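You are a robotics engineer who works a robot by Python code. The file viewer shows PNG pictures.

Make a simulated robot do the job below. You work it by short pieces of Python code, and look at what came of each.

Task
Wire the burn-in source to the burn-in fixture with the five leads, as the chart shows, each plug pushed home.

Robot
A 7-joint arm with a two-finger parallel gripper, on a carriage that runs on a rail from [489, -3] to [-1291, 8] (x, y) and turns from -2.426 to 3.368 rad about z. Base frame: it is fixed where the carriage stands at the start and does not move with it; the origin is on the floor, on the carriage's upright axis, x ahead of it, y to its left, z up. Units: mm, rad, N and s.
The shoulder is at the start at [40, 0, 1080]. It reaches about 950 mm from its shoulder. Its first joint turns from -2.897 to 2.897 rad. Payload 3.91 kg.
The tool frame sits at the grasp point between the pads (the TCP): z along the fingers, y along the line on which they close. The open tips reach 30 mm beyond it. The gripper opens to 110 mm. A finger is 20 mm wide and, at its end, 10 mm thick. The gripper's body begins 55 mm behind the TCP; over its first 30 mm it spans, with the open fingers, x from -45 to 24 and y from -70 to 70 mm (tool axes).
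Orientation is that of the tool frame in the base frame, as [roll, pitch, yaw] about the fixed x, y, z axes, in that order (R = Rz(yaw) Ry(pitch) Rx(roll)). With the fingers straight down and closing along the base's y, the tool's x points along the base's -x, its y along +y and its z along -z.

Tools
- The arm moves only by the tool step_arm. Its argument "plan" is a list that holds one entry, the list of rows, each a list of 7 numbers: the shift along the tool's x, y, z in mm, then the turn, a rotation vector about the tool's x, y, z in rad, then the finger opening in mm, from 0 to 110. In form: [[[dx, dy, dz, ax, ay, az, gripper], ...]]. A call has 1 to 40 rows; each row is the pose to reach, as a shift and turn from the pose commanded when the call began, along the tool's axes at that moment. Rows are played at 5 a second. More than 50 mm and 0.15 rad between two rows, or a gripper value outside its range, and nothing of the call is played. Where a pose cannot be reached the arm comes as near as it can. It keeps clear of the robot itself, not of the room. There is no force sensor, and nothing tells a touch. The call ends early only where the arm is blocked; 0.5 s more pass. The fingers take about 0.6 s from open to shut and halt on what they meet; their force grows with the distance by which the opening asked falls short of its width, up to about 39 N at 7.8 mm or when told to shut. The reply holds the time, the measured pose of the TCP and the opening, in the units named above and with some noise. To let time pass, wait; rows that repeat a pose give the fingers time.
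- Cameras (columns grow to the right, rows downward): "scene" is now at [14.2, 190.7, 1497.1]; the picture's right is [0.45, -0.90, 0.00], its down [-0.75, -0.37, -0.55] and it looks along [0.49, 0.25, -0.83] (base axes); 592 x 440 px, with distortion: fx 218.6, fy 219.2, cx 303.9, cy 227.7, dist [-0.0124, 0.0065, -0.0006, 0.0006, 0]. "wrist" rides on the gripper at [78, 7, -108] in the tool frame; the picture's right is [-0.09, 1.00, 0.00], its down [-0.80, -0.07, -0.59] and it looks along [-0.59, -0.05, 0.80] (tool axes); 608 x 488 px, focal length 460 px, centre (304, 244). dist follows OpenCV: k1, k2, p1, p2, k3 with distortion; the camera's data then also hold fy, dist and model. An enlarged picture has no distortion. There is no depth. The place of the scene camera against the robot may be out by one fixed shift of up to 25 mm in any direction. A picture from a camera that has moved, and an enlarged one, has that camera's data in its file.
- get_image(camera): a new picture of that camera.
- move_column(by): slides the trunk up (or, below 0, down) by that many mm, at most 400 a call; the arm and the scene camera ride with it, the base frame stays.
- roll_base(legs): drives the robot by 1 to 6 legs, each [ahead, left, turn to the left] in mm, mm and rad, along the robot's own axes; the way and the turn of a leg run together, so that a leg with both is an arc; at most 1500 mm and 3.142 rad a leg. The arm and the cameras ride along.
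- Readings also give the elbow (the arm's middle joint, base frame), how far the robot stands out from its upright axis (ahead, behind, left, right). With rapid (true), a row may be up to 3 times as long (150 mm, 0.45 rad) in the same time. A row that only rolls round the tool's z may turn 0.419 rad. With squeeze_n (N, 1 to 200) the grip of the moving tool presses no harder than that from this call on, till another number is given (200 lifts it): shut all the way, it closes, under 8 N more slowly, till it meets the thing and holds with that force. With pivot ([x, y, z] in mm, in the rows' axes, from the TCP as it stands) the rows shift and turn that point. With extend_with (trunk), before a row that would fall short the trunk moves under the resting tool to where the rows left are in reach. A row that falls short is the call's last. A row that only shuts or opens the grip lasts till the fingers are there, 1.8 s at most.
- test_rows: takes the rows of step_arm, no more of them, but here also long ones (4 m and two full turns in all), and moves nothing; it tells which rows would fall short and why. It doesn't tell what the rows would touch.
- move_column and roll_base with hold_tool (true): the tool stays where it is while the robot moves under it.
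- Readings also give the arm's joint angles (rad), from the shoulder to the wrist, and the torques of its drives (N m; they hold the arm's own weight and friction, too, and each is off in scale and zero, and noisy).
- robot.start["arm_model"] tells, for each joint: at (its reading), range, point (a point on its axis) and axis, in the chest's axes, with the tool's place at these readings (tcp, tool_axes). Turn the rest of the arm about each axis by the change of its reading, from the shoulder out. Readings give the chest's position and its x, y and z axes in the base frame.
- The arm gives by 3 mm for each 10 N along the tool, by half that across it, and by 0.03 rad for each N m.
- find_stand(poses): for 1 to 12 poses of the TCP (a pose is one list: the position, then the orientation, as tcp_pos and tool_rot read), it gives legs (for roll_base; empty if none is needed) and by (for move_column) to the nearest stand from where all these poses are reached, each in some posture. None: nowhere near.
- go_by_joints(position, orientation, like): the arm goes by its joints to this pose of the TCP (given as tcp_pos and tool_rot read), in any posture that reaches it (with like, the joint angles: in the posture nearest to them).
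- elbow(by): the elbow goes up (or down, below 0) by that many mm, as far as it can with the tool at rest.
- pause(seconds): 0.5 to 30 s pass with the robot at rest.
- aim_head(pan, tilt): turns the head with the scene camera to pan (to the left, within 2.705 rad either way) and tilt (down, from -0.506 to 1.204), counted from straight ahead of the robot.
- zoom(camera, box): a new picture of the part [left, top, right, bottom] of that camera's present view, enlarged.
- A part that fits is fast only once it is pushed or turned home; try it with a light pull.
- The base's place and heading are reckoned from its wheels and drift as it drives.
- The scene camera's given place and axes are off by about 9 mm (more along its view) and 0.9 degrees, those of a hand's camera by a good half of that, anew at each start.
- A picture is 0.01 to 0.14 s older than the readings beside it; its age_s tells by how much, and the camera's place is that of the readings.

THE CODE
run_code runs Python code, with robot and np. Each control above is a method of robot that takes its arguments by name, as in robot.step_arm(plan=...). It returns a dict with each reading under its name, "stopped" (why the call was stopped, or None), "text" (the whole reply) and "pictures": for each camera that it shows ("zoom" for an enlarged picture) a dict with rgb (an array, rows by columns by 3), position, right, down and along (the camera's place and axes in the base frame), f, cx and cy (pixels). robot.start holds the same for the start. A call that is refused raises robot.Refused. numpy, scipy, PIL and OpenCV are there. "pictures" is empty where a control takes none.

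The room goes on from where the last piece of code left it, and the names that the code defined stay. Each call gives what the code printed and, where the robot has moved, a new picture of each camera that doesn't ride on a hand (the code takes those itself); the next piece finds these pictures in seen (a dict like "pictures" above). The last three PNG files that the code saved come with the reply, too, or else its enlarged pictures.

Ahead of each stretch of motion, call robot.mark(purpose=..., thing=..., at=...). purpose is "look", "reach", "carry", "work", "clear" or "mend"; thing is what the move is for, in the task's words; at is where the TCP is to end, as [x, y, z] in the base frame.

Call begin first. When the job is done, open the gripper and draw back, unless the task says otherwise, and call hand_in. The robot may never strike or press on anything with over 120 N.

Request:
begin()

```text
The code runs in /workdir/runs/start0.
clock: 0.0
tcp_pos: [485.5, 31.0, 1206.7]
tool_rot: [3.14, 0.0, 3.141]
opening: 110.0
joint angles: [-0.016, 0.133, 0.056, 1.655, -0.007, 1.354, 0.073]
joint torques: [0.29, -13.14, 0.18, -9.47, -0.05, -0.08, -0.11]
elbow: [125.7, 4.4, 1453.8]
trunk travel left (down, up): [-525.0, 65.0]
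robot x, y, heading: [-3.9, 3.9, 0.003]
stands out: [700.0, 1501.0, 273.0, 209.0]
chest position: [-0.3, 0.5, 1080.9]
chest axes: [[1.0, 0.0, 0.0], [0.0, 1.0, 0.0], [0.0, 0.0, 1.0]]
head pan, tilt: [0.463, 0.988]
at 0 s; pictures: scene
```

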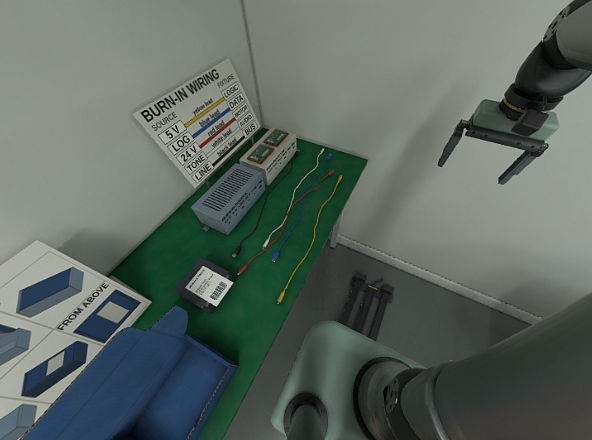

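```python
import numpy as np, json
from PIL import Image
print(robot.start.keys())
for k,v in robot.start.items():
    if k!='pictures': print(k, v)
p=robot.start['pictures']['scene']
print({k:v for k,v in p.items() if k!='rgb'})
r=robot.zoom(camera='scene',box=[120,50,280,190]); Image.fromarray(r['pictures']['zoom']['rgb']).save('z1.png'); print({k:v for k,v in r['pictures']['zoom'].items() if k!='rgb'})
r=robot.zoom(camera='scene',box=[180,120,320,250]); Image.fromarray(r['pictures']['zoom']['rgb']).save('z2.png')
r=robot.zoom(camera='scene',box=[210,130,380,320]); Image.fromarray(r['pictures']['zoom']['rgb']).save('z3.png')
```

```text
dict_keys(['stopped', 'text', 'clock', 'tcp_pos', 'tool_rot', 'opening', 'joint angles', 'joint torques', 'elbow', 'trunk travel left (down, up)', 'robot x, y, heading', 'stands out', 'chest position', 'chest axes', 'head pan, tilt', 'pictures', 'arm_model'])
stopped None
text clock: 0.0
tcp_pos: [485.5, 31.0, 1206.7]
tool_rot: [3.14, 0.0, 3.141]
opening: 110.0
joint angles: [-0.016, 0.133, 0.056, 1.655, -0.007, 1.354, 0.073]
joint torques: [0.29, -13.14, 0.18, -9.47, -0.05, -0.08, -0.11]
elbow: [125.7, 4.4, 1453.8]
trunk travel left (down, up): [-525.0, 65.0]
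robot x, y, heading: [-3.9, 3.9, 0.003]
stands out: [700.0, 1501.0, 273.0, 209.0]
chest position: [-0.3, 0.5, 1080.9]
chest axes: [[1.0, 0.0, 0.0], [0.0, 1.0, 0.0], [0.0, 0.0, 1.0]]
head pan, tilt: [0.463, 0.988]
clock 0.0
tcp_pos [485.5, 31.0, 1206.7]
tool_rot [3.14, 0.0, 3.141]
opening 110.0
joint angles [-0.016, 0.133, 0.056, 1.655, -0.007, 1.354, 0.073]
joint torques [0.29, -13.14, 0.18, -9.47, -0.05, -0.08, -0.11]
elbow [125.7, 4.4, 1453.8]
trunk travel left (down, up) [-525.0, 65.0]
robot x, y, heading [-3.9, 3.9, 0.003]
stands out [700.0, 1501.0, 273.0, 209.0]
chest position [-0.3, 0.5, 1080.9]
chest axes [[1.0, 0.0, 0.0], [0.0, 1.0, 0.0], [0.0, 0.0, 1.0]]
head pan, tilt [0.463, 0.988]
arm_model {'at': [-0.01623, 0.13177, 0.0562, 1.65492, -0.0075, 1.35507, 0.07348], 'range': [[-2.86234, 2.86234], [-1.46608, 2.05949], [-2.56563, 2.56563], [0.03491, 2.56563], [-2.86234, 2.86234], [-2.00713, 2.00713], [-3.00197, 3.00197]], 'point': [[40.0, 0.0, -160.0], [40.0, 0.0, 0.0], [55.0, 0.2, 113.0], [127.3, 3.5, 371.7], [247.6, 12.1, 384.0], [486.1, 29.7, 331.6], [486.1, 29.7, 261.6]], 'axis': [[0.0, 0.0, -1.0], [-0.0162, 0.9999, 0.0], [0.1315, 0.0021, 0.9913], [-0.0719, 0.9974, 0.0074], [0.9742, 0.0718, -0.2141], [-0.0735, 0.9973, 0.0], [-0.0001, 0.0, -1.0]], 'slides': [False, False, False, False, False, False, False], 'tcp': [486.1, 29.7, 126.6], 'tool_axes': [[-1.0, 0.0, 0.0001], [0.0, 1.0, 0.0], [-0.0001, 0.0, -1.0]]}
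{'position': array([  14.2,  190.7, 1497.1]), 'right': array([ 0.4459, -0.8951,  0.    ]), 'down': array([-0.7469, -0.372 , -0.5511]), 'along': array([ 0.4933,  0.2457, -0.8344]), 'f': 218.6, 'cx': 303.9, 'cy': 227.7, 'fy': 219.2, 'dist': array([-0.0124,  0.0065, -0.0006,  0.0006,  0.    ]), 'model': 'radial', 'age_s': 0.096}
{'position': array([  14.2,  190.7, 1497.1]), 'right': array([ 0.4459, -0.8951,  0.    ]), 'down': array([-0.7469, -0.372 , -0.5511]), 'along': array([ 0.4933,  0.2457, -0.8344]), 'f': 690.7, 'cx': 626.3, 'cy': 562.7, 'age_s': 0.096}
at 0 s; pictures: z1.png, z2.png, z3.png
```

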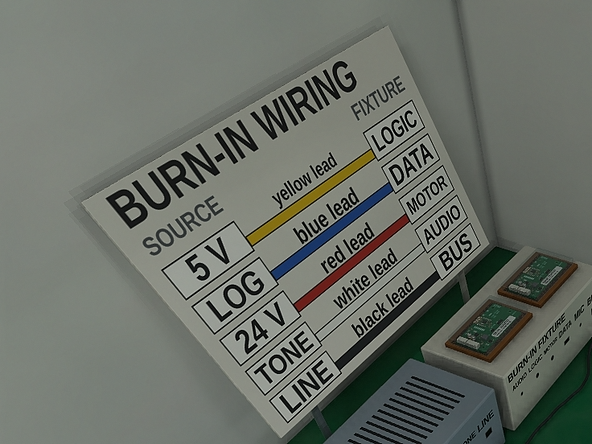

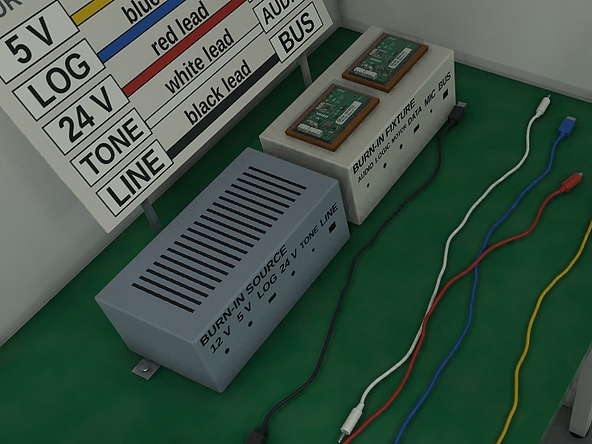

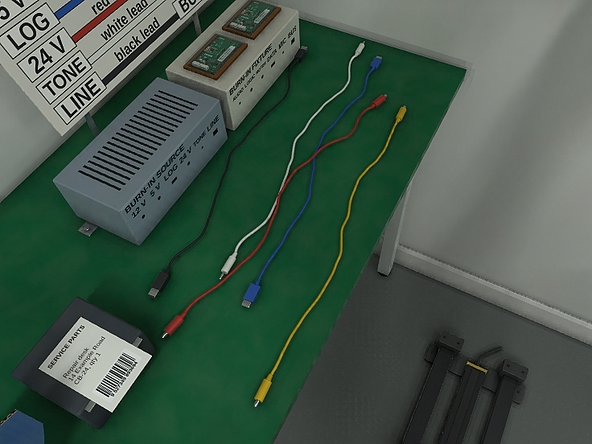

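```python
def Z(box,name,cam='scene'):
    r=robot.zoom(camera=cam,box=box); p=r['pictures']['zoom']; Image.fromarray(p['rgb']).save(name); return p
a=Z([210,170,290,240],'z1.png')
b=Z([255,135,345,200],'z2.png')
c=Z([215,230,305,310],'z3.png')
print(a['rgb'].shape,a['f'])
```

```text
(444, 592, 3) 1385.5
at 0 s; pictures: z1.png, z2.png, z3.png
```

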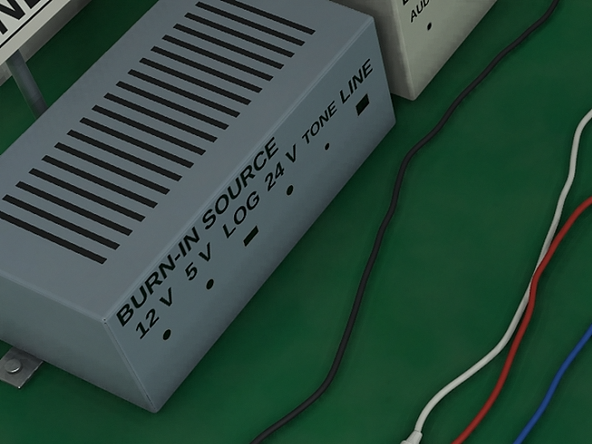

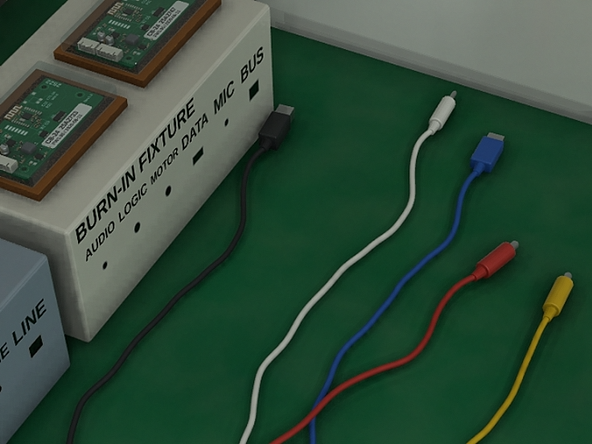

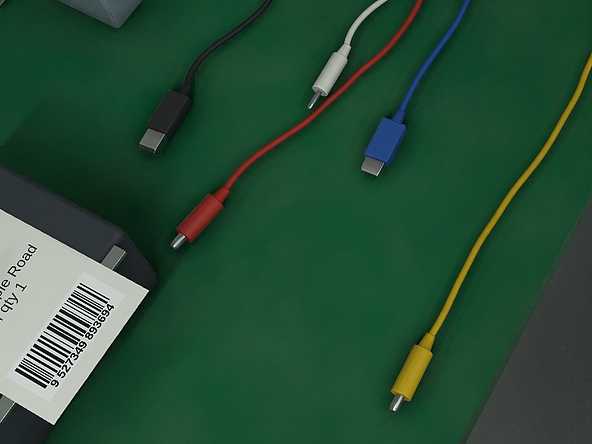

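```python
import cv2
from scipy.spatial.transform import Rotation as Rot
np.set_printoptions(precision=2,suppress=True,linewidth=160)
def ray(p,u,v):
    f=p['f']; fy=p.get('fy',f)
    if 'dist' in p and p['dist'] is not None:
        K=np.array([[f,0,p['cx']],[0,fy,p['cy']],[0,0,1.]])
        x,y=cv2.undistortPoints(np.array([[[u,v]]],float),K,np.array(p['dist']))[0,0]
    else:
        x=(u-p['cx'])/f; y=(v-p['cy'])/fy
    d=x*p['right']+y*p['down']+p['along']
    return np.array(p['position'],float), d/np.linalg.norm(d)
def onz(p,u,v,z):
    o,d=ray(p,u,v); return o+d*(z-o[2])/d[2]
def ony(p,u,v,y):
    o,d=ray(p,u,v); return o+d*(y-o[1])/d[1]
S0=robot.start['pictures']['scene']
d=Z([290,140,400,270],'z1.png')
w=robot.get_image(camera='wrist'); W0=w['pictures']['wrist']; Image.fromarray(W0['rgb']).save('z2.png')
print({k:v for k,v in W0.items() if k!='rgb'})
for z in (700,750,800,850):
    print(z, onz(S0,368,159,z), onz(S0,225,437,z), onz(S0,262,127,z), onz(S0,108,277,z), 'yel',onz(S0,281,297,z),onz(S0,340,179,z))
print(onz(S0,333,248,0))
```

```text
{'position': array([ 409. ,   36.7, 1314. ]), 'right': array([0.09, 1.  , 0.  ]), 'down': array([ 0.8 , -0.07,  0.6 ]), 'along': array([ 0.59, -0.05, -0.8 ]), 'f': 460.5, 'cx': 304.0, 'cy': 244.0, 'age_s': 0.096}
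700 [1048.66  310.81  700.  ] [-212.46  315.48  700.  ] [1045.58  999.25  700.  ] [-51.46 996.23 700.  ] yel [179.99 365.96 700.  ] [834.81 392.82 700.  ]
750 [983.78 303.28 750.  ] [-198.24  307.65  750.  ] [980.88 948.53 750.  ] [-47.34 945.7  750.  ] yel [169.59 354.97 750.  ] [783.33 380.14 750.  ]
800 [918.89 295.75 800.  ] [-184.02  299.83  800.  ] [916.19 897.82 800.  ] [-43.22 895.17 800.  ] yel [159.19 343.98 800.  ] [731.86 367.46 800.  ]
850 [854.   288.21 850.  ] [-169.81  292.    850.  ] [851.49 847.1  850.  ] [-39.1  844.64 850.  ] yel [148.79 332.98 850.  ] [680.39 354.78 850.  ]
[831.63 346.35   0.  ]
at 0 s; pictures: z1.png, z2.png
```

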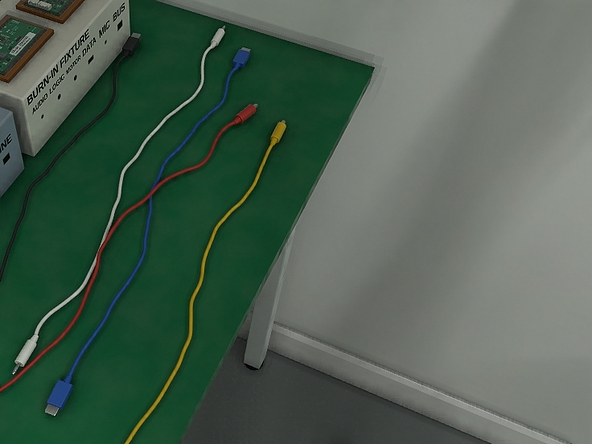

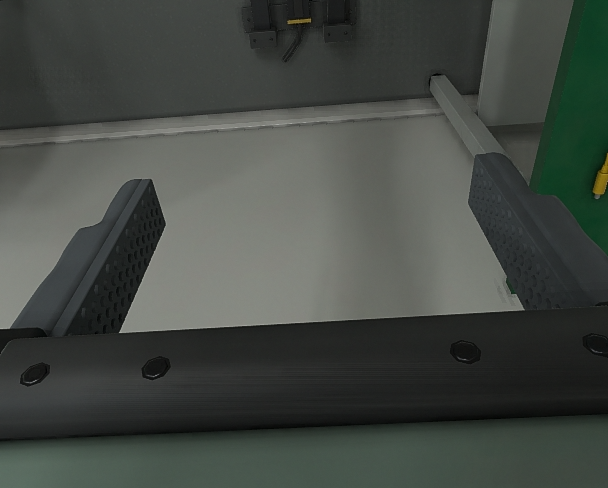

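```python
def tri(rays):
    A=np.zeros((3,3));b=np.zeros(3)
    for o,d in rays:
        M=np.eye(3)-np.outer(d,d);A+=M;b+=M@o
    X=np.linalg.solve(A,b)
    return X,[round(float(np.linalg.norm(np.cross(X-o,d))),2) for o,d in rays]
e=Z([548,140,608,215],'z1.png','wrist')
print({k:v for k,v in e.items() if k!='rgb'})
print(tri([ray(b,568,274),ray(W0,598,197)]))
```

```text
{'position': array([ 409. ,   36.7, 1314. ]), 'right': array([0.09, 1.  , 0.  ]), 'down': array([ 0.8 , -0.07,  0.6 ]), 'along': array([ 0.59, -0.05, -0.8 ]), 'f': 2996.3, 'cx': -1370.0, 'cy': 676.7, 'age_s': 0.096}
(array([721.81, 362.54, 834.84]), [2.05, 2.05])
at 0 s; pictures: z1.png
```

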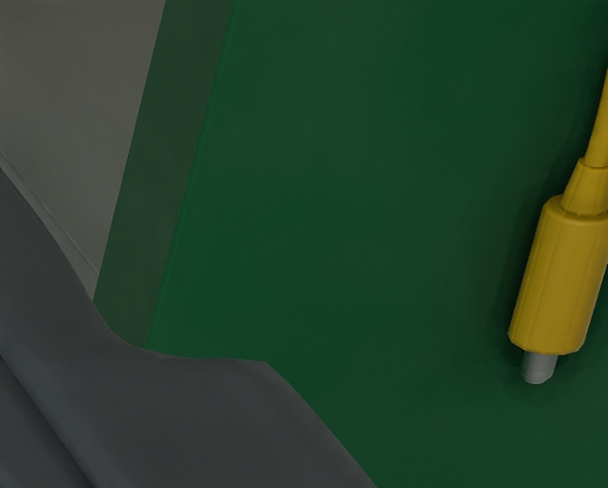

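```python
zt=828
print('source bottom', onz(a,155,412,zt), onz(a,396,122,zt))
print('fixture bottom', onz(b,87,342,zt), onz(b,274,108,zt))
A0=onz(a,155,412,zt);A1=onz(a,396,122,zt)
def onplane(p,u,v,P,n):
    o,d=ray(p,u,v); return o+d*np.dot(P-o,n)/np.dot(d,n)
n=np.cross(A1-A0,[0,0,1]); n/=np.linalg.norm(n)
for nm,uv in dict(top0=(105,318),top1=(374,17),v12=(166,335),v5=(210,284),log=(251,236),v24=(290,190),tone=(327,146),line=(362,104)).items(): print(nm,onplane(a,*uv,A0,n))
B0=onz(b,87,342,zt);B1=onz(b,274,108,zt)
n=np.cross(B1-B0,[0,0,1]); n/=np.linalg.norm(n)
for nm,uv in dict(top0=(67,232),top1=(269,8),audio=(105,265),logic=(137,227),motor=(168,190),data=(198,155),mic=(226,122),bus=(254,89)).items(): print(nm,onplane(b,*uv,B0,n))
for nm,(p,u0,u1,u2) in dict(blackL=(c,(146,150),(157,131),(180,95)),whiteL=(c,(310,107),(320,91),(341,56)),redL=(c,(174,246),(185,234),(216,200)),blueL=(c,(369,173),(376,158),(394,122)),yelL=(c,(394,410),(401,395),(423,348)),
  blackR=(b,(287,106),(282,116),(268,139)),whiteR=(b,(454,92),(449,100),(437,122)),blueR=(b,(497,135),(493,143),(481,165)),redR=(b,(516,243),(509,249),(482,270)),yelR=(b,(569,274),(565,281),(552,308))).items():
    P=[onz(p,*u,zt+7) for u in (u0,u1,u2)]
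    print(nm,*P,np.linalg.norm(P[0]-P[1]).round(1),np.linalg.norm(P[2]-P[1]).round(1), np.degrees(np.arctan2(*(P[0]-P[2])[1::-1])).round(1))
print('service box', [onz(S0,*u,zt+40) for u in ((204,259),(234,281),(213,309),(177,289))])
print('chart', [ony(S0,*u,850) for u in ((133,110),(226,57),(262,127),(195,189))])
```

```text
source bottom [259.43 618.76 828.  ] [509.98 615.1  828.  ]
fixture bottom [531.22 616.09 828.  ] [792.42 617.29 828.  ]
top0 [260.57 618.74 918.39]
top1 [509.96 615.1  918.35]
v12 [287.7  618.35 868.29]
v5 [327.39 617.77 868.06]
log [366.38 617.2  868.14]
v24 [405.33 616.63 868.45]
tone [444.1  616.06 869.  ]
line [482.49 615.5  869.8 ]
top0 [532.25 616.09 918.03]
top1 [789.97 617.28 910.11]
audio [563.01 616.23 866.82]
logic [602.66 616.42 866.2 ]
motor [642.82 616.6  865.7 ]
data [683.32 616.79 864.61]
mic [722.81 616.97 863.8 ]
bus [763.99 617.16 862.95]
blackL [194.57 545.65 835.  ] [207.91 547.37 835.  ] [234.49 549.53 835.  ] 13.5 26.7 -174.4
whiteL [263.29 472.99 835.  ] [275.52 473.46 835.  ] [302.76 475.02 835.  ] 12.2 27.3 -177.1
redL [152.28 494.45 835.  ] [161.08 493.09 835.  ] [186.56 489.25 835.  ] 8.9 25.8 171.4
blueL [241.46 417.72 835.  ] [251.75 419.01 835.  ] [277.42 421.53 835.  ] 10.4 25.8 -174.0
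yelL [129.25 334.99 835.  ] [137.7  335.59 835.  ] [164.94 337.49 835.  ] 8.5 27.3 -176.0
blackR [790.48 605.46 835.  ] [778.86 603.52 835.  ] [751.87 600.74 835.  ] 11.8 27.1 7.0
whiteR [859.02 503.75 835.  ] [848.98 503.33 835.  ] [822.43 501.06 835.  ] 10.0 26.7 4.2
blueR [828.33 457.06 835.  ] [819.   456.23 835.  ] [793.5  454.62 835.  ] 9.4 25.6 4.0
redR [731.19 402.85 835.  ] [723.75 404.83 835.  ] [697.33 413.14 835.  ] 7.7 27.7 -16.9
yelR [719.36 360.52 835.  ] [712.08 360.51 835.  ] [685.22 359.08 835.  ] 7.3 26.9 2.4
service box [array([139.34, 605.91, 868.  ]), array([123.4 , 477.72, 868.  ]), array([ 31.56, 481.74, 868.  ]), array([ 28.75, 612.59, 868.  ])]
chart [array([ 326.58,  850.  , 1189.57]), array([ 719.58,  850.  , 1187.12]), array([855.19, 850.  , 847.14]), array([363.8 , 850.  , 857.11])]
at 0 s; pictures: none, as the robot has not moved
```

```python
import math
pi=math.pi
poses=[[327,595,890,pi,0,-pi/2],[764,595,890,pi,0,-pi/2],[150,336,858,pi,0,0],[174,491,858,pi,0,0],[220,548,858,pi,0,0],[835,502,858,pi,0,pi],[765,600,858,pi,0,pi],[698,360,858,pi,0,pi]]
r=robot.find_stand(poses=poses); print(r['text'])
print('wall',onz(S0,340,243,0),onz(S0,540,325,0))
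print('blue box',[onz(S0,176,307,z) for z in (850,900,950,1000)],onz(S0,237,366,900))
```

```text
legs: [[456.0, -2.8, 0.0], [0.0, 0.0, 0.524]]
by: 0.0
wall [897.12 313.98   0.  ] [  905.11 -1042.91     0.  ]
blue box [array([-11.51, 589.05, 850.  ]), array([ -9.53, 558.27, 900.  ]), array([ -7.54, 527.49, 950.  ]), array([  -5.55,  496.71, 1000.  ])] [-45.42 334.55 900.  ]
at 0 s; pictures: scene
```

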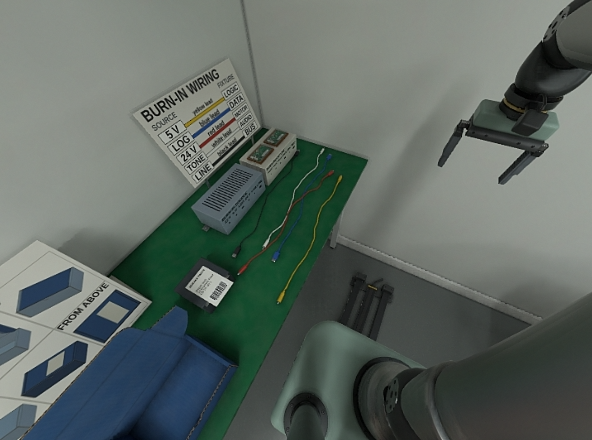

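```python
robot.mark(purpose='reach',thing='the leads on the bench',at=[425,485,1207])
r=robot.roll_base(legs=[[0,0,1.568],[0,-456,0]]); print(r['text'])
r=robot.aim_head(pan=-0.3,tilt=0.92); print(r['text'])
W1=robot.get_image(camera='wrist')['pictures']['wrist']; Image.fromarray(W1['rgb']).save('z1.png')
```

```text
clock: 6.8
tcp_pos: [421.7, 482.8, 1207.2]
tool_rot: [3.141, 0.0, -1.562]
opening: 110.0
joint angles: [-0.016, 0.133, 0.056, 1.655, -0.007, 1.354, 0.073]
joint torques: [0.3, -12.98, 0.13, -9.42, 0.01, -0.08, -0.14]
elbow: [450.6, 125.1, 1451.8]
trunk travel left (down, up): [-525.0, 65.0]
robot x, y, heading: [455.7, -2.9, 1.58]
stands out: [531.0, 209.0, 1956.0, 246.0]
chest position: [456.0, -2.8, 1080.7]
chest axes: [[-0.0063, 1.0, 0.0001], [-1.0, -0.0063, 0.0001], [0.0001, -0.0001, 1.0]]
head pan, tilt: [0.463, 0.988]
clock: 8.3
tcp_pos: [422.0, 482.9, 1207.2]
tool_rot: [3.141, 0.0, -1.562]
opening: 110.0
joint angles: [-0.016, 0.133, 0.056, 1.655, -0.007, 1.354, 0.073]
joint torques: [0.36, -13.13, 0.22, -9.43, -0.04, -0.11, -0.1]
elbow: [450.3, 123.5, 1454.4]
trunk travel left (down, up): [-525.0, 65.0]
robot x, y, heading: [456.2, -2.9, 1.58]
stands out: [531.0, 209.0, 1957.0, 246.0]
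chest position: [456.4, -2.7, 1080.7]
chest axes: [[-0.0063, 1.0, 0.0], [-1.0, -0.0063, 0.0], [0.0, 0.0, 1.0]]
head pan, tilt: [-0.3, 0.92]
at 8 s; pictures: scene, z1.png
```

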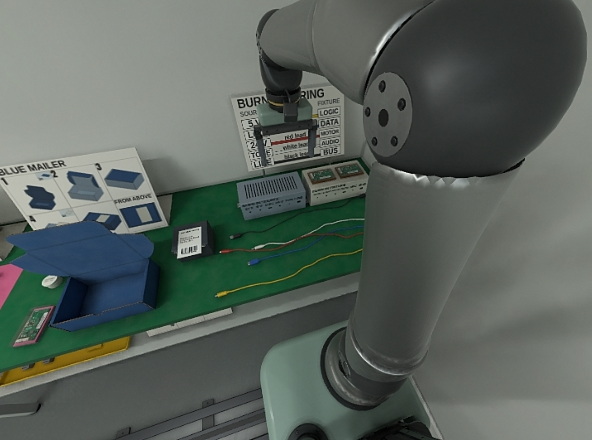

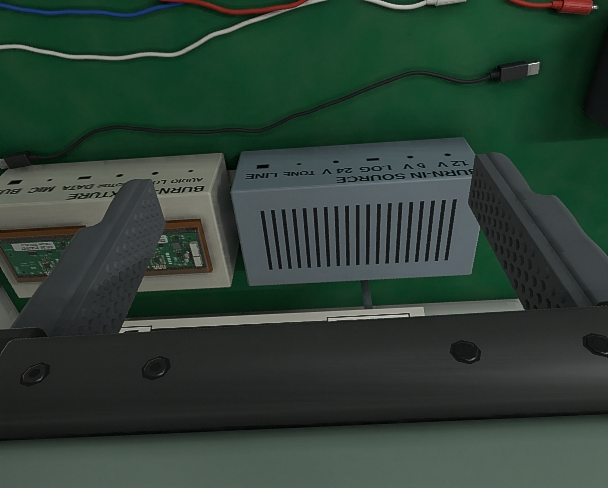

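```python
S1=seen['scene']
R1=r
w1a=Z([0,125,100,205],'z1.png','wrist')
w1b=Z([235,125,435,205],'z2.png','wrist')
w1c=Z([470,0,608,110],'z3.png','wrist')
print({k:v for k,v in W1.items() if k!='rgb'})
```

```text
{'position': array([ 416.7,  406.3, 1314.6]), 'right': array([-1.  ,  0.08,  0.  ]), 'down': array([0.07, 0.8 , 0.59]), 'along': array([ 0.05,  0.59, -0.8 ]), 'f': 460.5, 'cx': 304.0, 'cy': 244.0, 'age_s': 0.099}
at 8 s; pictures: z1.png, z2.png, z3.png
```

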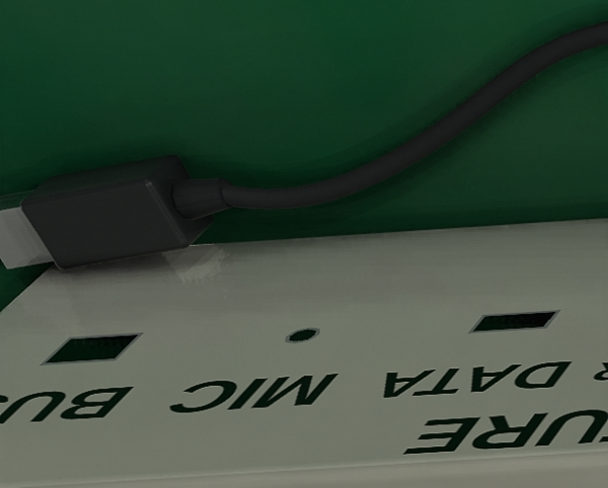

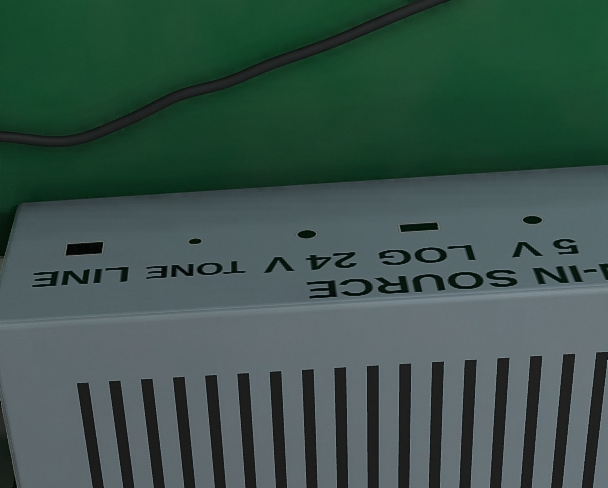

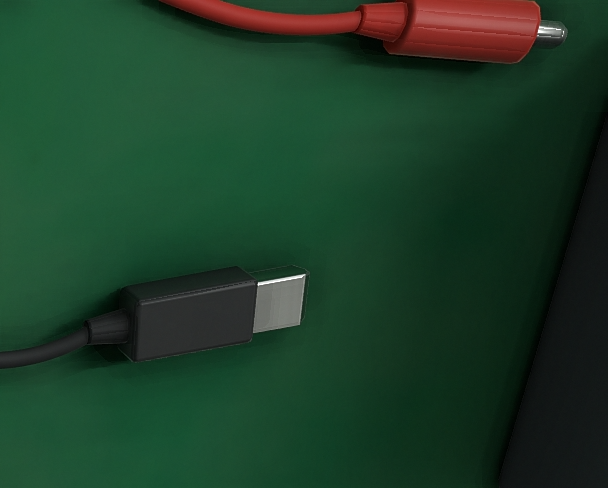

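```python
print('5V',tri([ray(a,210,284),ray(w1b,532,220)]))
print('LOG',tri([ray(a,251,236),ray(w1b,419,227.5)]))
print('24V',tri([ray(a,290,190),ray(w1b,307,234)]))
print('TONE',tri([ray(a,327,146),ray(w1b,195,241)]))
print('LINE',tri([ray(a,362,104),ray(w1b,84,248.5)]))
print('DATA',tri([ray(b,198,155),ray(w1a,514,321)]))
print('MIC',tri([ray(b,226,122),ray(w1a,302,335)]))
print('BUS',tri([ray(b,254,89),ray(w1a,93,349)]))
print('src corner',tri([ray(a,396,122),ray(w1b,21,203)]))
print('black L tip',tri([ray(c,147,146),ray(w1c,303,300)]))
for z in (820,825,830,835):
    print(z,'face bottom',onz(w1a,230,243,z),onz(w1a,600,219,z),onz(w1b,21,203,z),onz(w1b,600,166,z),'plug top corners',*[onz(w1a,u,v,z+13) for u,v in ((22,205),(150,180),(188,246),(62,268))])
s1a=Z([225,160,375,270],'z1.png')
s1b=Z([290,185,370,235],'z2.png')
```

```text
5V (array([324.88, 621.27, 873.39]), [6.06, 6.06])
LOG (array([363.48, 620.66, 873.7 ]), [6.17, 6.17])
24V (array([401.92, 619.74, 874.35]), [6.1, 6.1])
TONE (array([440.52, 619.22, 874.61]), [6.01, 6.01])
LINE (array([479.07, 618.99, 874.71]), [5.92, 5.92])
DATA (array([670.27, 615.55, 876.5 ]), [6.3, 6.3])
MIC (array([709.98, 616.31, 874.53]), [6.26, 6.26])
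BUS (array([747.39, 615.14, 875.92]), [6.58, 6.58])
src corner (array([505.86, 618.79, 833.35]), [6.35, 6.35])
black L tip (array([195.04, 551.47, 838.79]), [6.2, 6.2])
820 face bottom [750.45 628.7  820.  ] [676.9 629.6 820. ] [506.9  631.55 820.  ] [287.35 634.45 820.  ] plug top corners [777.28 612.03 833.  ] [751.07 609.05 833.  ] [749.89 622.82 833.  ] [775.83 625.33 833.  ]
825 face bottom [747.08 626.46 825.  ] [674.27 627.34 825.  ] [505.98 629.27 825.  ] [288.66 632.15 825.  ] plug top corners [773.54 609.89 838.  ] [747.6  606.95 838.  ] [746.43 620.57 838.  ] [772.1  623.06 838.  ]
830 face bottom [743.71 624.21 830.  ] [671.64 625.09 830.  ] [505.07 626.99 830.  ] [289.97 629.84 830.  ] plug top corners [769.79 607.75 843.  ] [744.13 604.84 843.  ] [742.97 618.32 843.  ] [768.37 620.79 843.  ]
835 face bottom [740.33 621.96 835.  ] [669.01 622.83 835.  ] [504.16 624.72 835.  ] [291.28 627.53 835.  ] plug top corners [766.05 605.62 848.  ] [740.66 602.74 848.  ] [739.51 616.07 848.  ] [764.64 618.51 848.  ]
at 8 s; pictures: z1.png, z2.png
```

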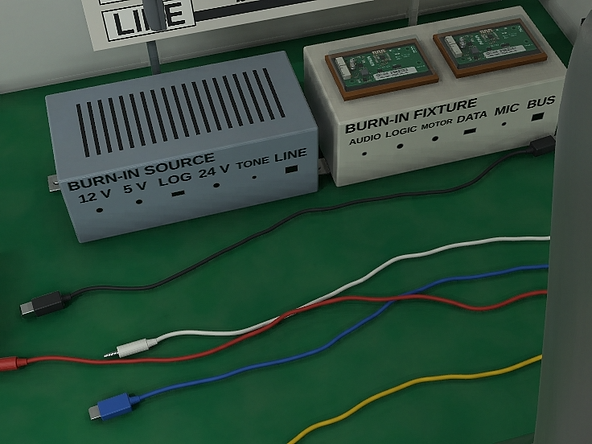

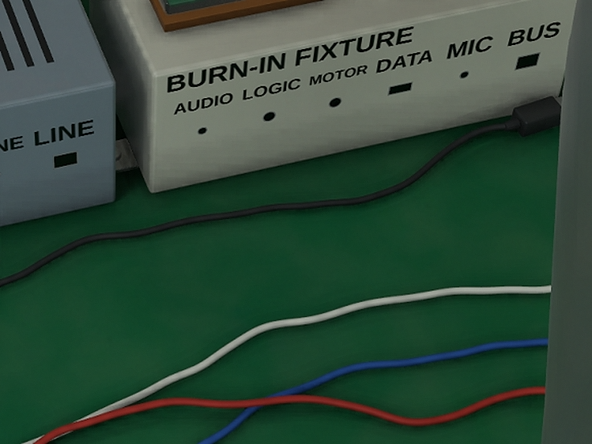

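```python
import time
def Rof(rpy): return Rot.from_euler('xyz',rpy).as_matrix()
VIEWS={}
def shot(name,k=3,rows=(0,1),box=None):
    """wrist mosaic, k times enlarged; keeps tool pose"""
    t0=time.time()
    r=robot.get_image(camera='wrist'); p=r['pictures']['wrist']
    Wd,H=608,488
    big=cv2.resize(p['rgb'],(Wd*k,H*k),interpolation=cv2.INTER_CUBIC)
    cams=[p]; infos=[r]
    for j in rows:
        for i in range(k):
            bx=[i*Wd/k,j*H/k,(i+1)*Wd/k,(j+1)*H/k]
            rr=robot.zoom(camera='wrist',box=bx); z=rr['pictures']['zoom']; cams.append(z); infos.append(rr)
            s=p['f']*k/z['f']
            # big pixel centre convention: same continuous coords as the camera data
            M=np.array([[s,0,p['cx']*k-s*z['cx']],[0,s,p['cy']*k-s*z['cy']]])
            wp=cv2.warpAffine(z['rgb'],M,(Wd*k,H*k),flags=cv2.INTER_LINEAR,borderMode=cv2.BORDER_REPLICATE)
            x0,x1,y0,y1=i*Wd,(i+1)*Wd,j*H,(j+1)*H
            big[y0:y1,x0:x1]=wp[y0:y1,x0:x1]
    v=dict(rgb=big,f=p['f']*k,cx=p['cx']*k,cy=p['cy']*k,k=k)
    for key in ('position','right','down','along'): v[key]=np.mean([c[key] for c in cams],0)
    v['cams']=[{kk:vv for kk,vv in c.items() if kk!='rgb'} for c in cams]
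    v['infos']=[{kk:vv for kk,vv in c.items() if kk!='pictures'} for c in infos]
    VIEWS[name]=v
    print('shot',name,round(time.time()-t0,1),'s')
    return v
v=shot('w1')
for c in v['cams']: print(c)
print(v['infos'][0]); print(v['infos'][1])
Image.fromarray(v['rgb'][:976]).save('z1.png')
```

```text
shot w1 7.0 s
{'position': array([ 416.7,  406.3, 1314.6]), 'right': array([-1.  ,  0.08,  0.  ]), 'down': array([0.07, 0.8 , 0.59]), 'along': array([ 0.05,  0.59, -0.8 ]), 'f': 460.5, 'cx': 304.0, 'cy': 244.0, 'age_s': 0.099}
{'position': array([ 416.7,  406.3, 1314.6]), 'right': array([-1.  ,  0.08,  0.  ]), 'down': array([0.07, 0.8 , 0.59]), 'along': array([ 0.05,  0.59, -0.8 ]), 'f': 1381.2, 'cx': 911.8, 'cy': 731.9, 'age_s': 0.099}
{'position': array([ 416.7,  406.3, 1314.6]), 'right': array([-1.  ,  0.08,  0.  ]), 'down': array([0.07, 0.8 , 0.59]), 'along': array([ 0.05,  0.59, -0.8 ]), 'f': 1381.2, 'cx': 304.0, 'cy': 731.9, 'age_s': 0.099}
{'position': array([ 416.7,  406.3, 1314.6]), 'right': array([-1.  ,  0.08,  0.  ]), 'down': array([0.07, 0.8 , 0.59]), 'along': array([ 0.05,  0.59, -0.8 ]), 'f': 1381.2, 'cx': -303.8, 'cy': 731.9, 'age_s': 0.099}
{'position': array([ 416.7,  406.3, 1314.6]), 'right': array([-1.  ,  0.08,  0.  ]), 'down': array([0.07, 0.8 , 0.59]), 'along': array([ 0.05,  0.59, -0.8 ]), 'f': 1381.3, 'cx': 911.9, 'cy': 244.0, 'age_s': 0.099}
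{'position': array([ 416.7,  406.3, 1314.6]), 'right': array([-1.  ,  0.08,  0.  ]), 'down': array([0.07, 0.8 , 0.59]), 'along': array([ 0.05,  0.59, -0.8 ]), 'f': 1381.9, 'cx': 304.0, 'cy': 244.0, 'age_s': 0.099}
{'position': array([ 416.7,  406.3, 1314.6]), 'right': array([-1.  ,  0.08,  0.  ]), 'down': array([0.07, 0.8 , 0.59]), 'along': array([ 0.05,  0.59, -0.8 ]), 'f': 1381.3, 'cx': -303.9, 'cy': 244.0, 'age_s': 0.099}
{'stopped': None, 'text': 'taken', 'taken': ''}
{'stopped': None, 'text': '3.00 times; it has an f, cx and cy of its own', '3.00 times; it has an f, cx and cy of its own': ''}
at 8 s; pictures: z1.png
```

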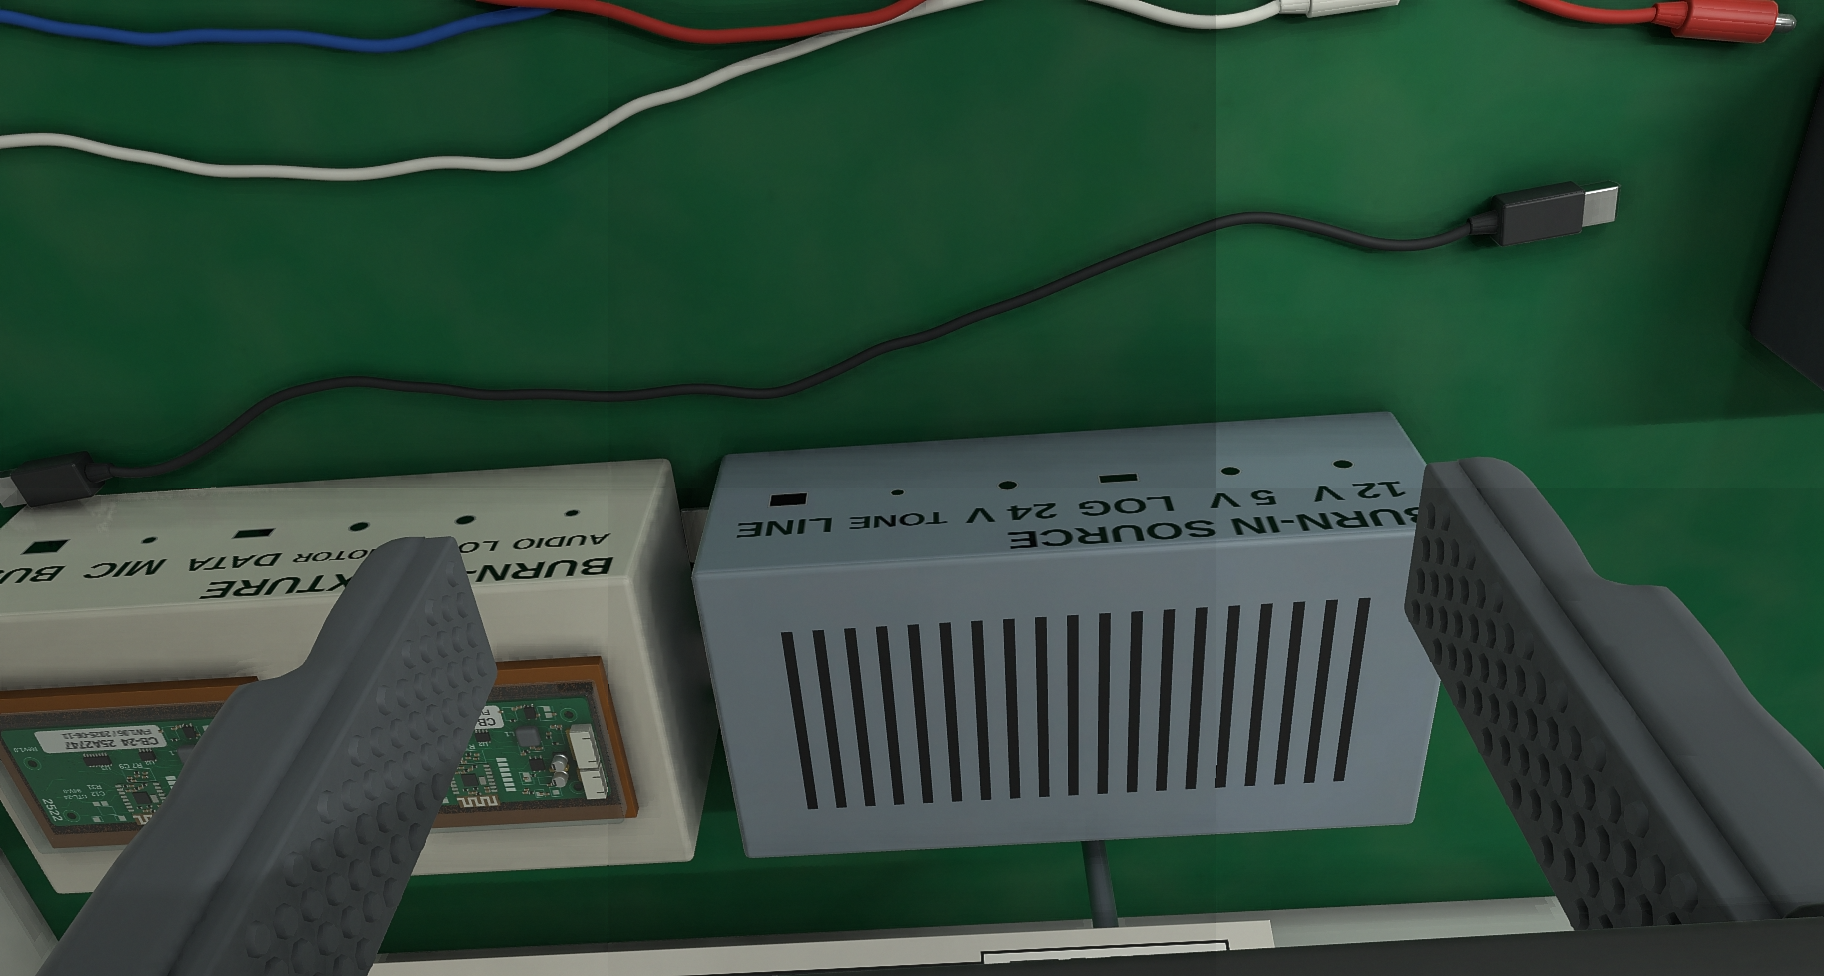

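```python
from scipy.spatial.transform import Slerp
from scipy.interpolate import PchipInterpolator
UP=np.array([0,0,1.])
def Rtool(yaw,pitch=0,roll=0):
    """yaw: where the plug points (deg); pitch: finger tips lead forward; roll about the plug axis"""
    y=np.radians(yaw); f=np.array([np.cos(y),np.sin(y),0]); l=np.cross(UP,f)
    R=np.stack([-f,l,-UP],1)
    R=Rot.from_rotvec(-l*np.radians(pitch)).as_matrix()@R
    return Rot.from_rotvec(f*np.radians(roll)).as_matrix()@R
ST=dict(P=np.array([421.85,482.85,1207.2]),R=Rof([3.1413,0,-1.562]),g=110.,last=R1)
LOG=[]
def meas(r=None):
    r=r or ST['last']; return np.array(r['tcp_pos'],float),Rof(r['tool_rot'])
def rows_of(poses):
    rows=[]
    for P,R,g in poses:
        d=ST['R'].T@(np.array(P)-ST['P']); a=Rot.from_matrix(ST['R'].T@R).as_rotvec()
        rows.append([*map(float,d),*map(float,a),float(np.clip(g,0,110))])
    return rows
def play(poses,quiet=False,**kw):
    r=robot.step_arm(plan=[rows_of(poses)],**kw)
    ST['last']=r; LOG.append({k:v for k,v in r.items() if k!='pictures'})
    ST['P'],ST['R'],ST['g']=np.array(poses[-1][0],float),poses[-1][1],poses[-1][2]
    P,R=meas(r)
    if r['stopped']: print('STOPPED',r['text'])
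    if not quiet: print('t',r['clock'],'tcp',P,'err',P-ST['P'],'rot err(mrad)',1000*Rot.from_matrix(R@ST['R'].T).as_rotvec(),'open',r['opening'],'q',r['joint angles'],'tq',r['joint torques'])
    return r
def path(wps,step=32,astep=0.13,nmin=2):
    """smooth rows through waypoints (P,R,g) from the commanded pose"""
    W=[(ST['P'],ST['R'],ST['g'])]+[(np.array(p,float),R,g) for p,R,g in wps]
    s=[0]
    for A,B in zip(W,W[1:]):
        s.append(s[-1]+max(np.linalg.norm(B[0]-A[0])/step,Rot.from_matrix(A[1].T@B[1]).magnitude()/astep,1e-3))
    s=np.array(s); Ps=np.array([w[0] for w in W])
    rv=np.array([Rot.from_matrix(W[0][1].T@w[1]).as_rotvec() for w in W])
    fP=PchipInterpolator(s,Ps); fR=Slerp(s,Rot.from_matrix([w[1] for w in W])); fg=lambda t:np.interp(t,s,[w[2] for w in W])
    L=s[-1]; ramp=min(2.0,L); n=max(nmin,int(np.ceil(L+ramp)))
    tt=np.linspace(0,1,1001); fr=min(0.5,ramp/(L+ramp)); vel=np.minimum(1,np.minimum(tt,1-tt)/fr); c=np.cumsum(vel); c=c/c[-1]*L
    out=[]
    for i in range(1,n+1):
        t=min(L,np.interp(i/n,tt,c)); out.append((fP(t),fR(t).as_matrix(),float(fg(t))))
    out[-1]=W[-1]
    return out
_shot=shot
def shot(name,k=3,rows=(0,1),save='z1.png'):
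    v=_shot(name,k,rows); v['P'],v['R']=meas(); v['cP'],v['cR']=ST['P'].copy(),ST['R'].copy(); v['open']=ST['last']['opening']; v['q']=ST['last']['joint angles']
    if save: Image.fromarray(v['rgb'][:488*(max(rows)+1)]).save(save)
    return v
v=VIEWS['w1']; v['P'],v['R']=ST['P'].copy(),ST['R'].copy(); v['cP'],v['cR']=v['P'],v['R']; v['open']=110.
print(Rtool(90)-ST['R'], Rtool(0,20))
print('black L',onz(v,1543,220,847),onz(v,1617,202,844))
ps=path([([322,520,1060],Rtool(138),70)])
print(len(ps), robot.test_rows(plan=[rows_of(ps+[([222,556,933],Rtool(185),36)])])['text'])
robot.mark(purpose='reach',thing='black lead, source-end plug',at=[222,556,865])
r=play(ps)
v=shot('w2')
```

```text
[[-0.01 -0.    0.  ]
 [-0.    0.01  0.  ]
 [-0.   -0.   -0.  ]] [[-0.94  0.    0.34]
 [ 0.    1.    0.  ]
 [-0.34  0.   -0.94]]
black L [219.21 558.25 847.  ] [194.67 555.31 844.  ]
9 every row is in reach
t 10.7 tcp [ 322.9  520.  1060. ] err [0.9 0.  0. ] rot err(mrad) [-3.7  -4.74  3.04] open 70.0 q [-0.091, 0.38, 0.213, 1.744, -0.094, 1.031, -0.494] tq [0.54, -16.91, 0.68, -8.98, -0.02, -0.1, -0.12]
shot w2 7.3 s
at 11 s; pictures: scene, z1.png
```

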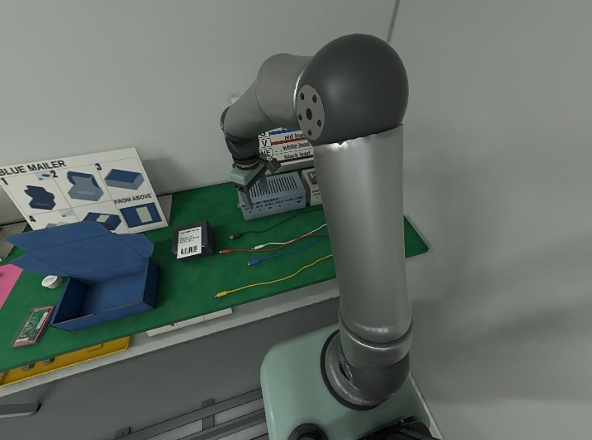

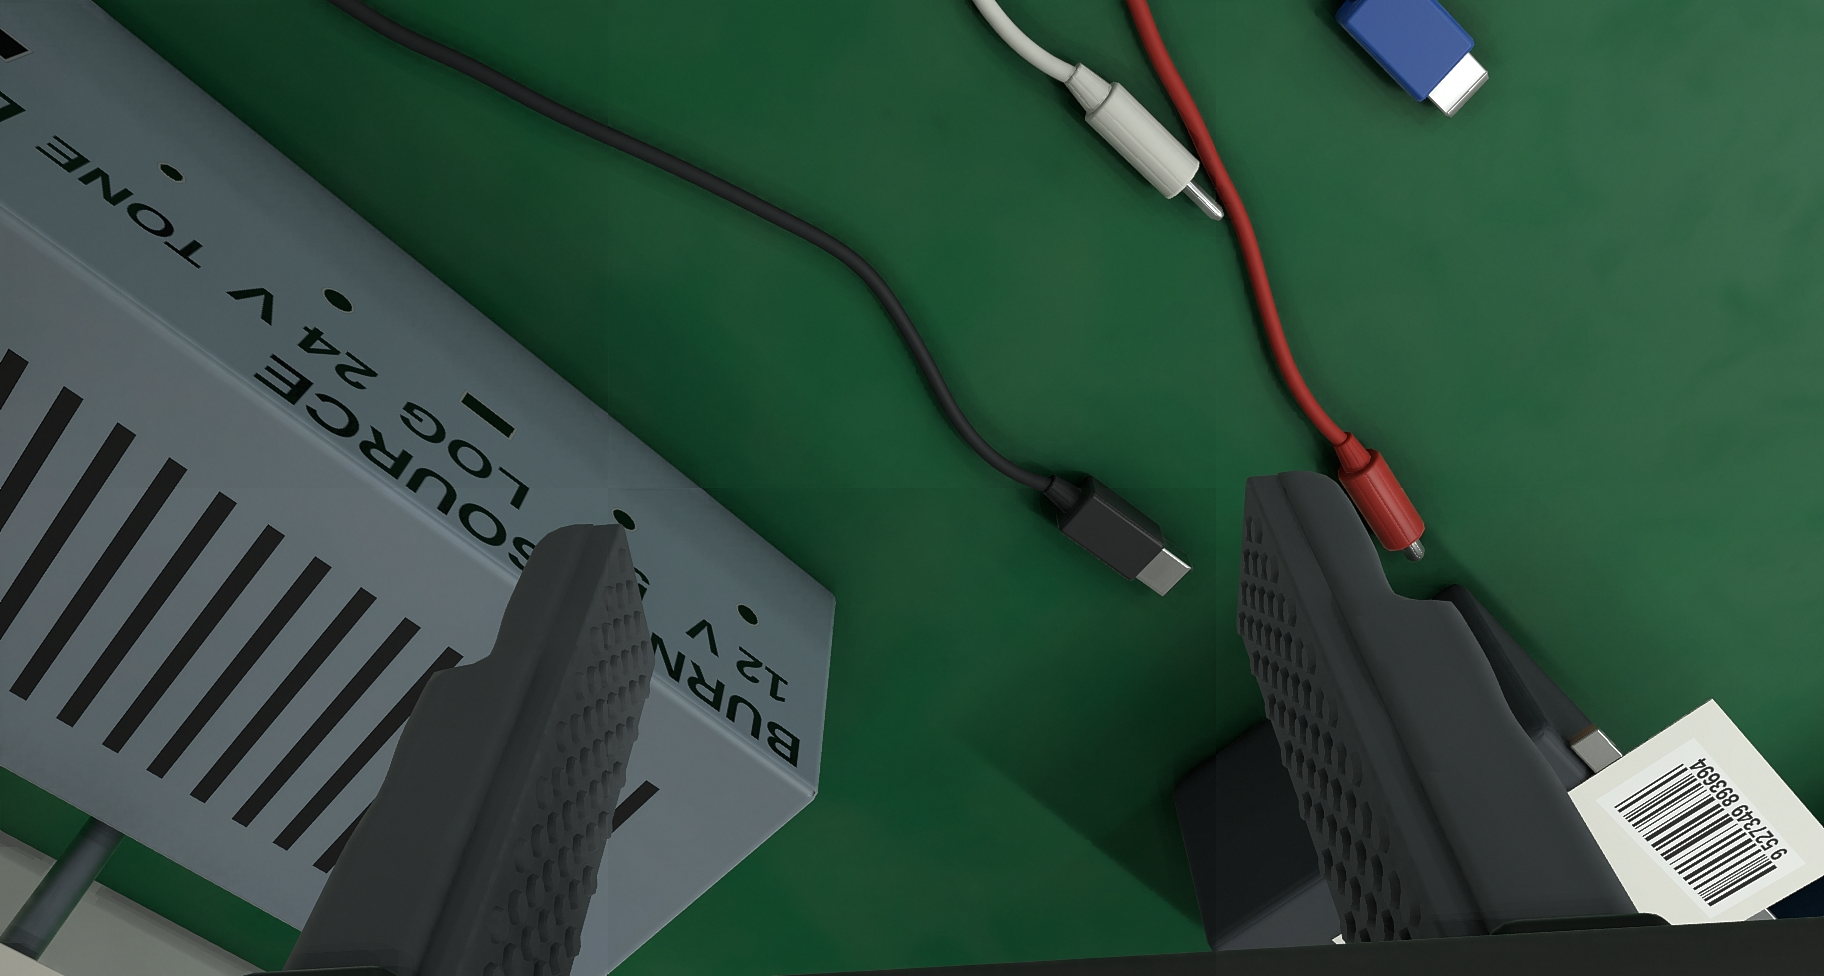

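```python
from scipy.optimize import least_squares
from scipy import ndimage as ndi
M0=np.stack([[-0.087,0.996,0.0],[-0.802,-0.07,-0.593],[-0.591,-0.052,0.805]],1); U,_,Vt=np.linalg.svd(M0); M0=U@Vt
CAL=dict(t=np.array([78,7,-108.]),M=M0.copy(),fs=1.0)
for n,v in VIEWS.items(): print(n, v['R'].T@(v['position']-v['P']))
def blob(v,u,w,rad=30):
    g=v['rgb'].astype(float).mean(2); x0,y0=max(0,int(u-rad)),max(0,int(w-rad)); s=g[y0:int(w+rad),x0:int(u+rad)]
    lo=np.median(g[int(w)-1:int(w)+2,int(u)-1:int(u)+2]); hi=np.median(s)
    lab,_=ndi.label(s<(lo+hi)/2); m=ndi.binary_fill_holes(lab==lab[int(w)-y0,int(u)-x0])
    yy,xx=np.nonzero(m); return (xx.mean()+x0+.5,yy.mean()+y0+.5)
def corner(v,u,w,win=4):
    g=cv2.cvtColor(v['rgb'],cv2.COLOR_RGB2GRAY).astype(np.float32)
    c=cv2.cornerSubPix(g,np.array([[[u-.5,w-.5]]],np.float32),(win,win),(-1,-1),(3,30,0.01))[0,0]; return (c[0]+.5,c[1]+.5)
def montage(items,name='z2.png',rad=20,sc=5,cols=7,gam=0.7):
    tiles=[]
    for lab,v,(u,w) in items:
        M=np.array([[sc,0,rad*sc-sc*(u-.5)-.5],[0,sc,rad*sc-sc*(w-.5)-.5]])
        t=cv2.warpAffine(v['rgb'],M,(2*rad*sc,2*rad*sc),flags=cv2.INTER_CUBIC); t=(255*(t/255.)**gam).astype(np.uint8)
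        cv2.drawMarker(t,(rad*sc,rad*sc),(255,0,255),cv2.MARKER_CROSS,14,1); cv2.putText(t,lab,(2,12),0,0.42,(255,255,0),1); tiles.append(t)
    while len(tiles)%cols: tiles.append(tiles[0]*0)
    Image.fromarray(np.vstack([np.hstack(tiles[i:i+cols]) for i in range(0,len(tiles),cols)])).save(name)
OBS={}  # (view,point)->(u,v,sigma px in mosaic)
def ob(view,pt,uv,s=1.0): OBS[(view,pt)]=(float(uv[0]),float(uv[1]),s)
w1,w2=VIEWS['w1'],VIEWS['w2']
for n,uv in dict(LINE=(788,499),TONE=(897,492),V24=(1008,485),LOG=(1118,478),V5=(1230,471),V12=(1342,464),AUDIO=(572,513),LOGIC=(465,520),MOTOR=(359,526),DATA=(253,533),MIC=(149,540),BUS=(46,546)).items(): ob('w1',n,blob(w1,*uv,28))
for n,uv in dict(TONE=(171,172),V24=(338,300),LOG=(488,415),V5=(624,519),V12=(747,614)).items(): ob('w2',n,blob(w2,*uv,40))
# vent slot front ends (both corners), counted from the 12 V end
for n,uv in dict(s0a=(1370,598),s0b=(1358,599),s3a=(1272,603),s4a=(1240,605),s4b=(1228,606),s8a=(1111,613),s8b=(1099,614),s12a=(983,620),s12b=(971,621),s8c=(1109,793),s10c=(1049,796)).items(): ob('w1',n,corner(w1,*uv,3),1.5)
ob('w1','bk1',(1618,184),1.5); ob('w1','bk2',(1616,220),1.5); ob('w2','bk1',(1191,568),1.5); ob('w2','bk2',(1163,596),1.5)
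ob('w2','s0a',corner(w2,659,789),1.5); ob('w2','s0b',corner(w2,646,780),1.5)
montage([(f'{vn} {pn}',VIEWS[vn],o[:2]) for (vn,pn),o in OBS.items()])
```

```text
w1 [  76.5     5.85 -107.4 ]
w2 [  78.02    7.08 -108.74]
at 11 s; pictures: z2.png
```

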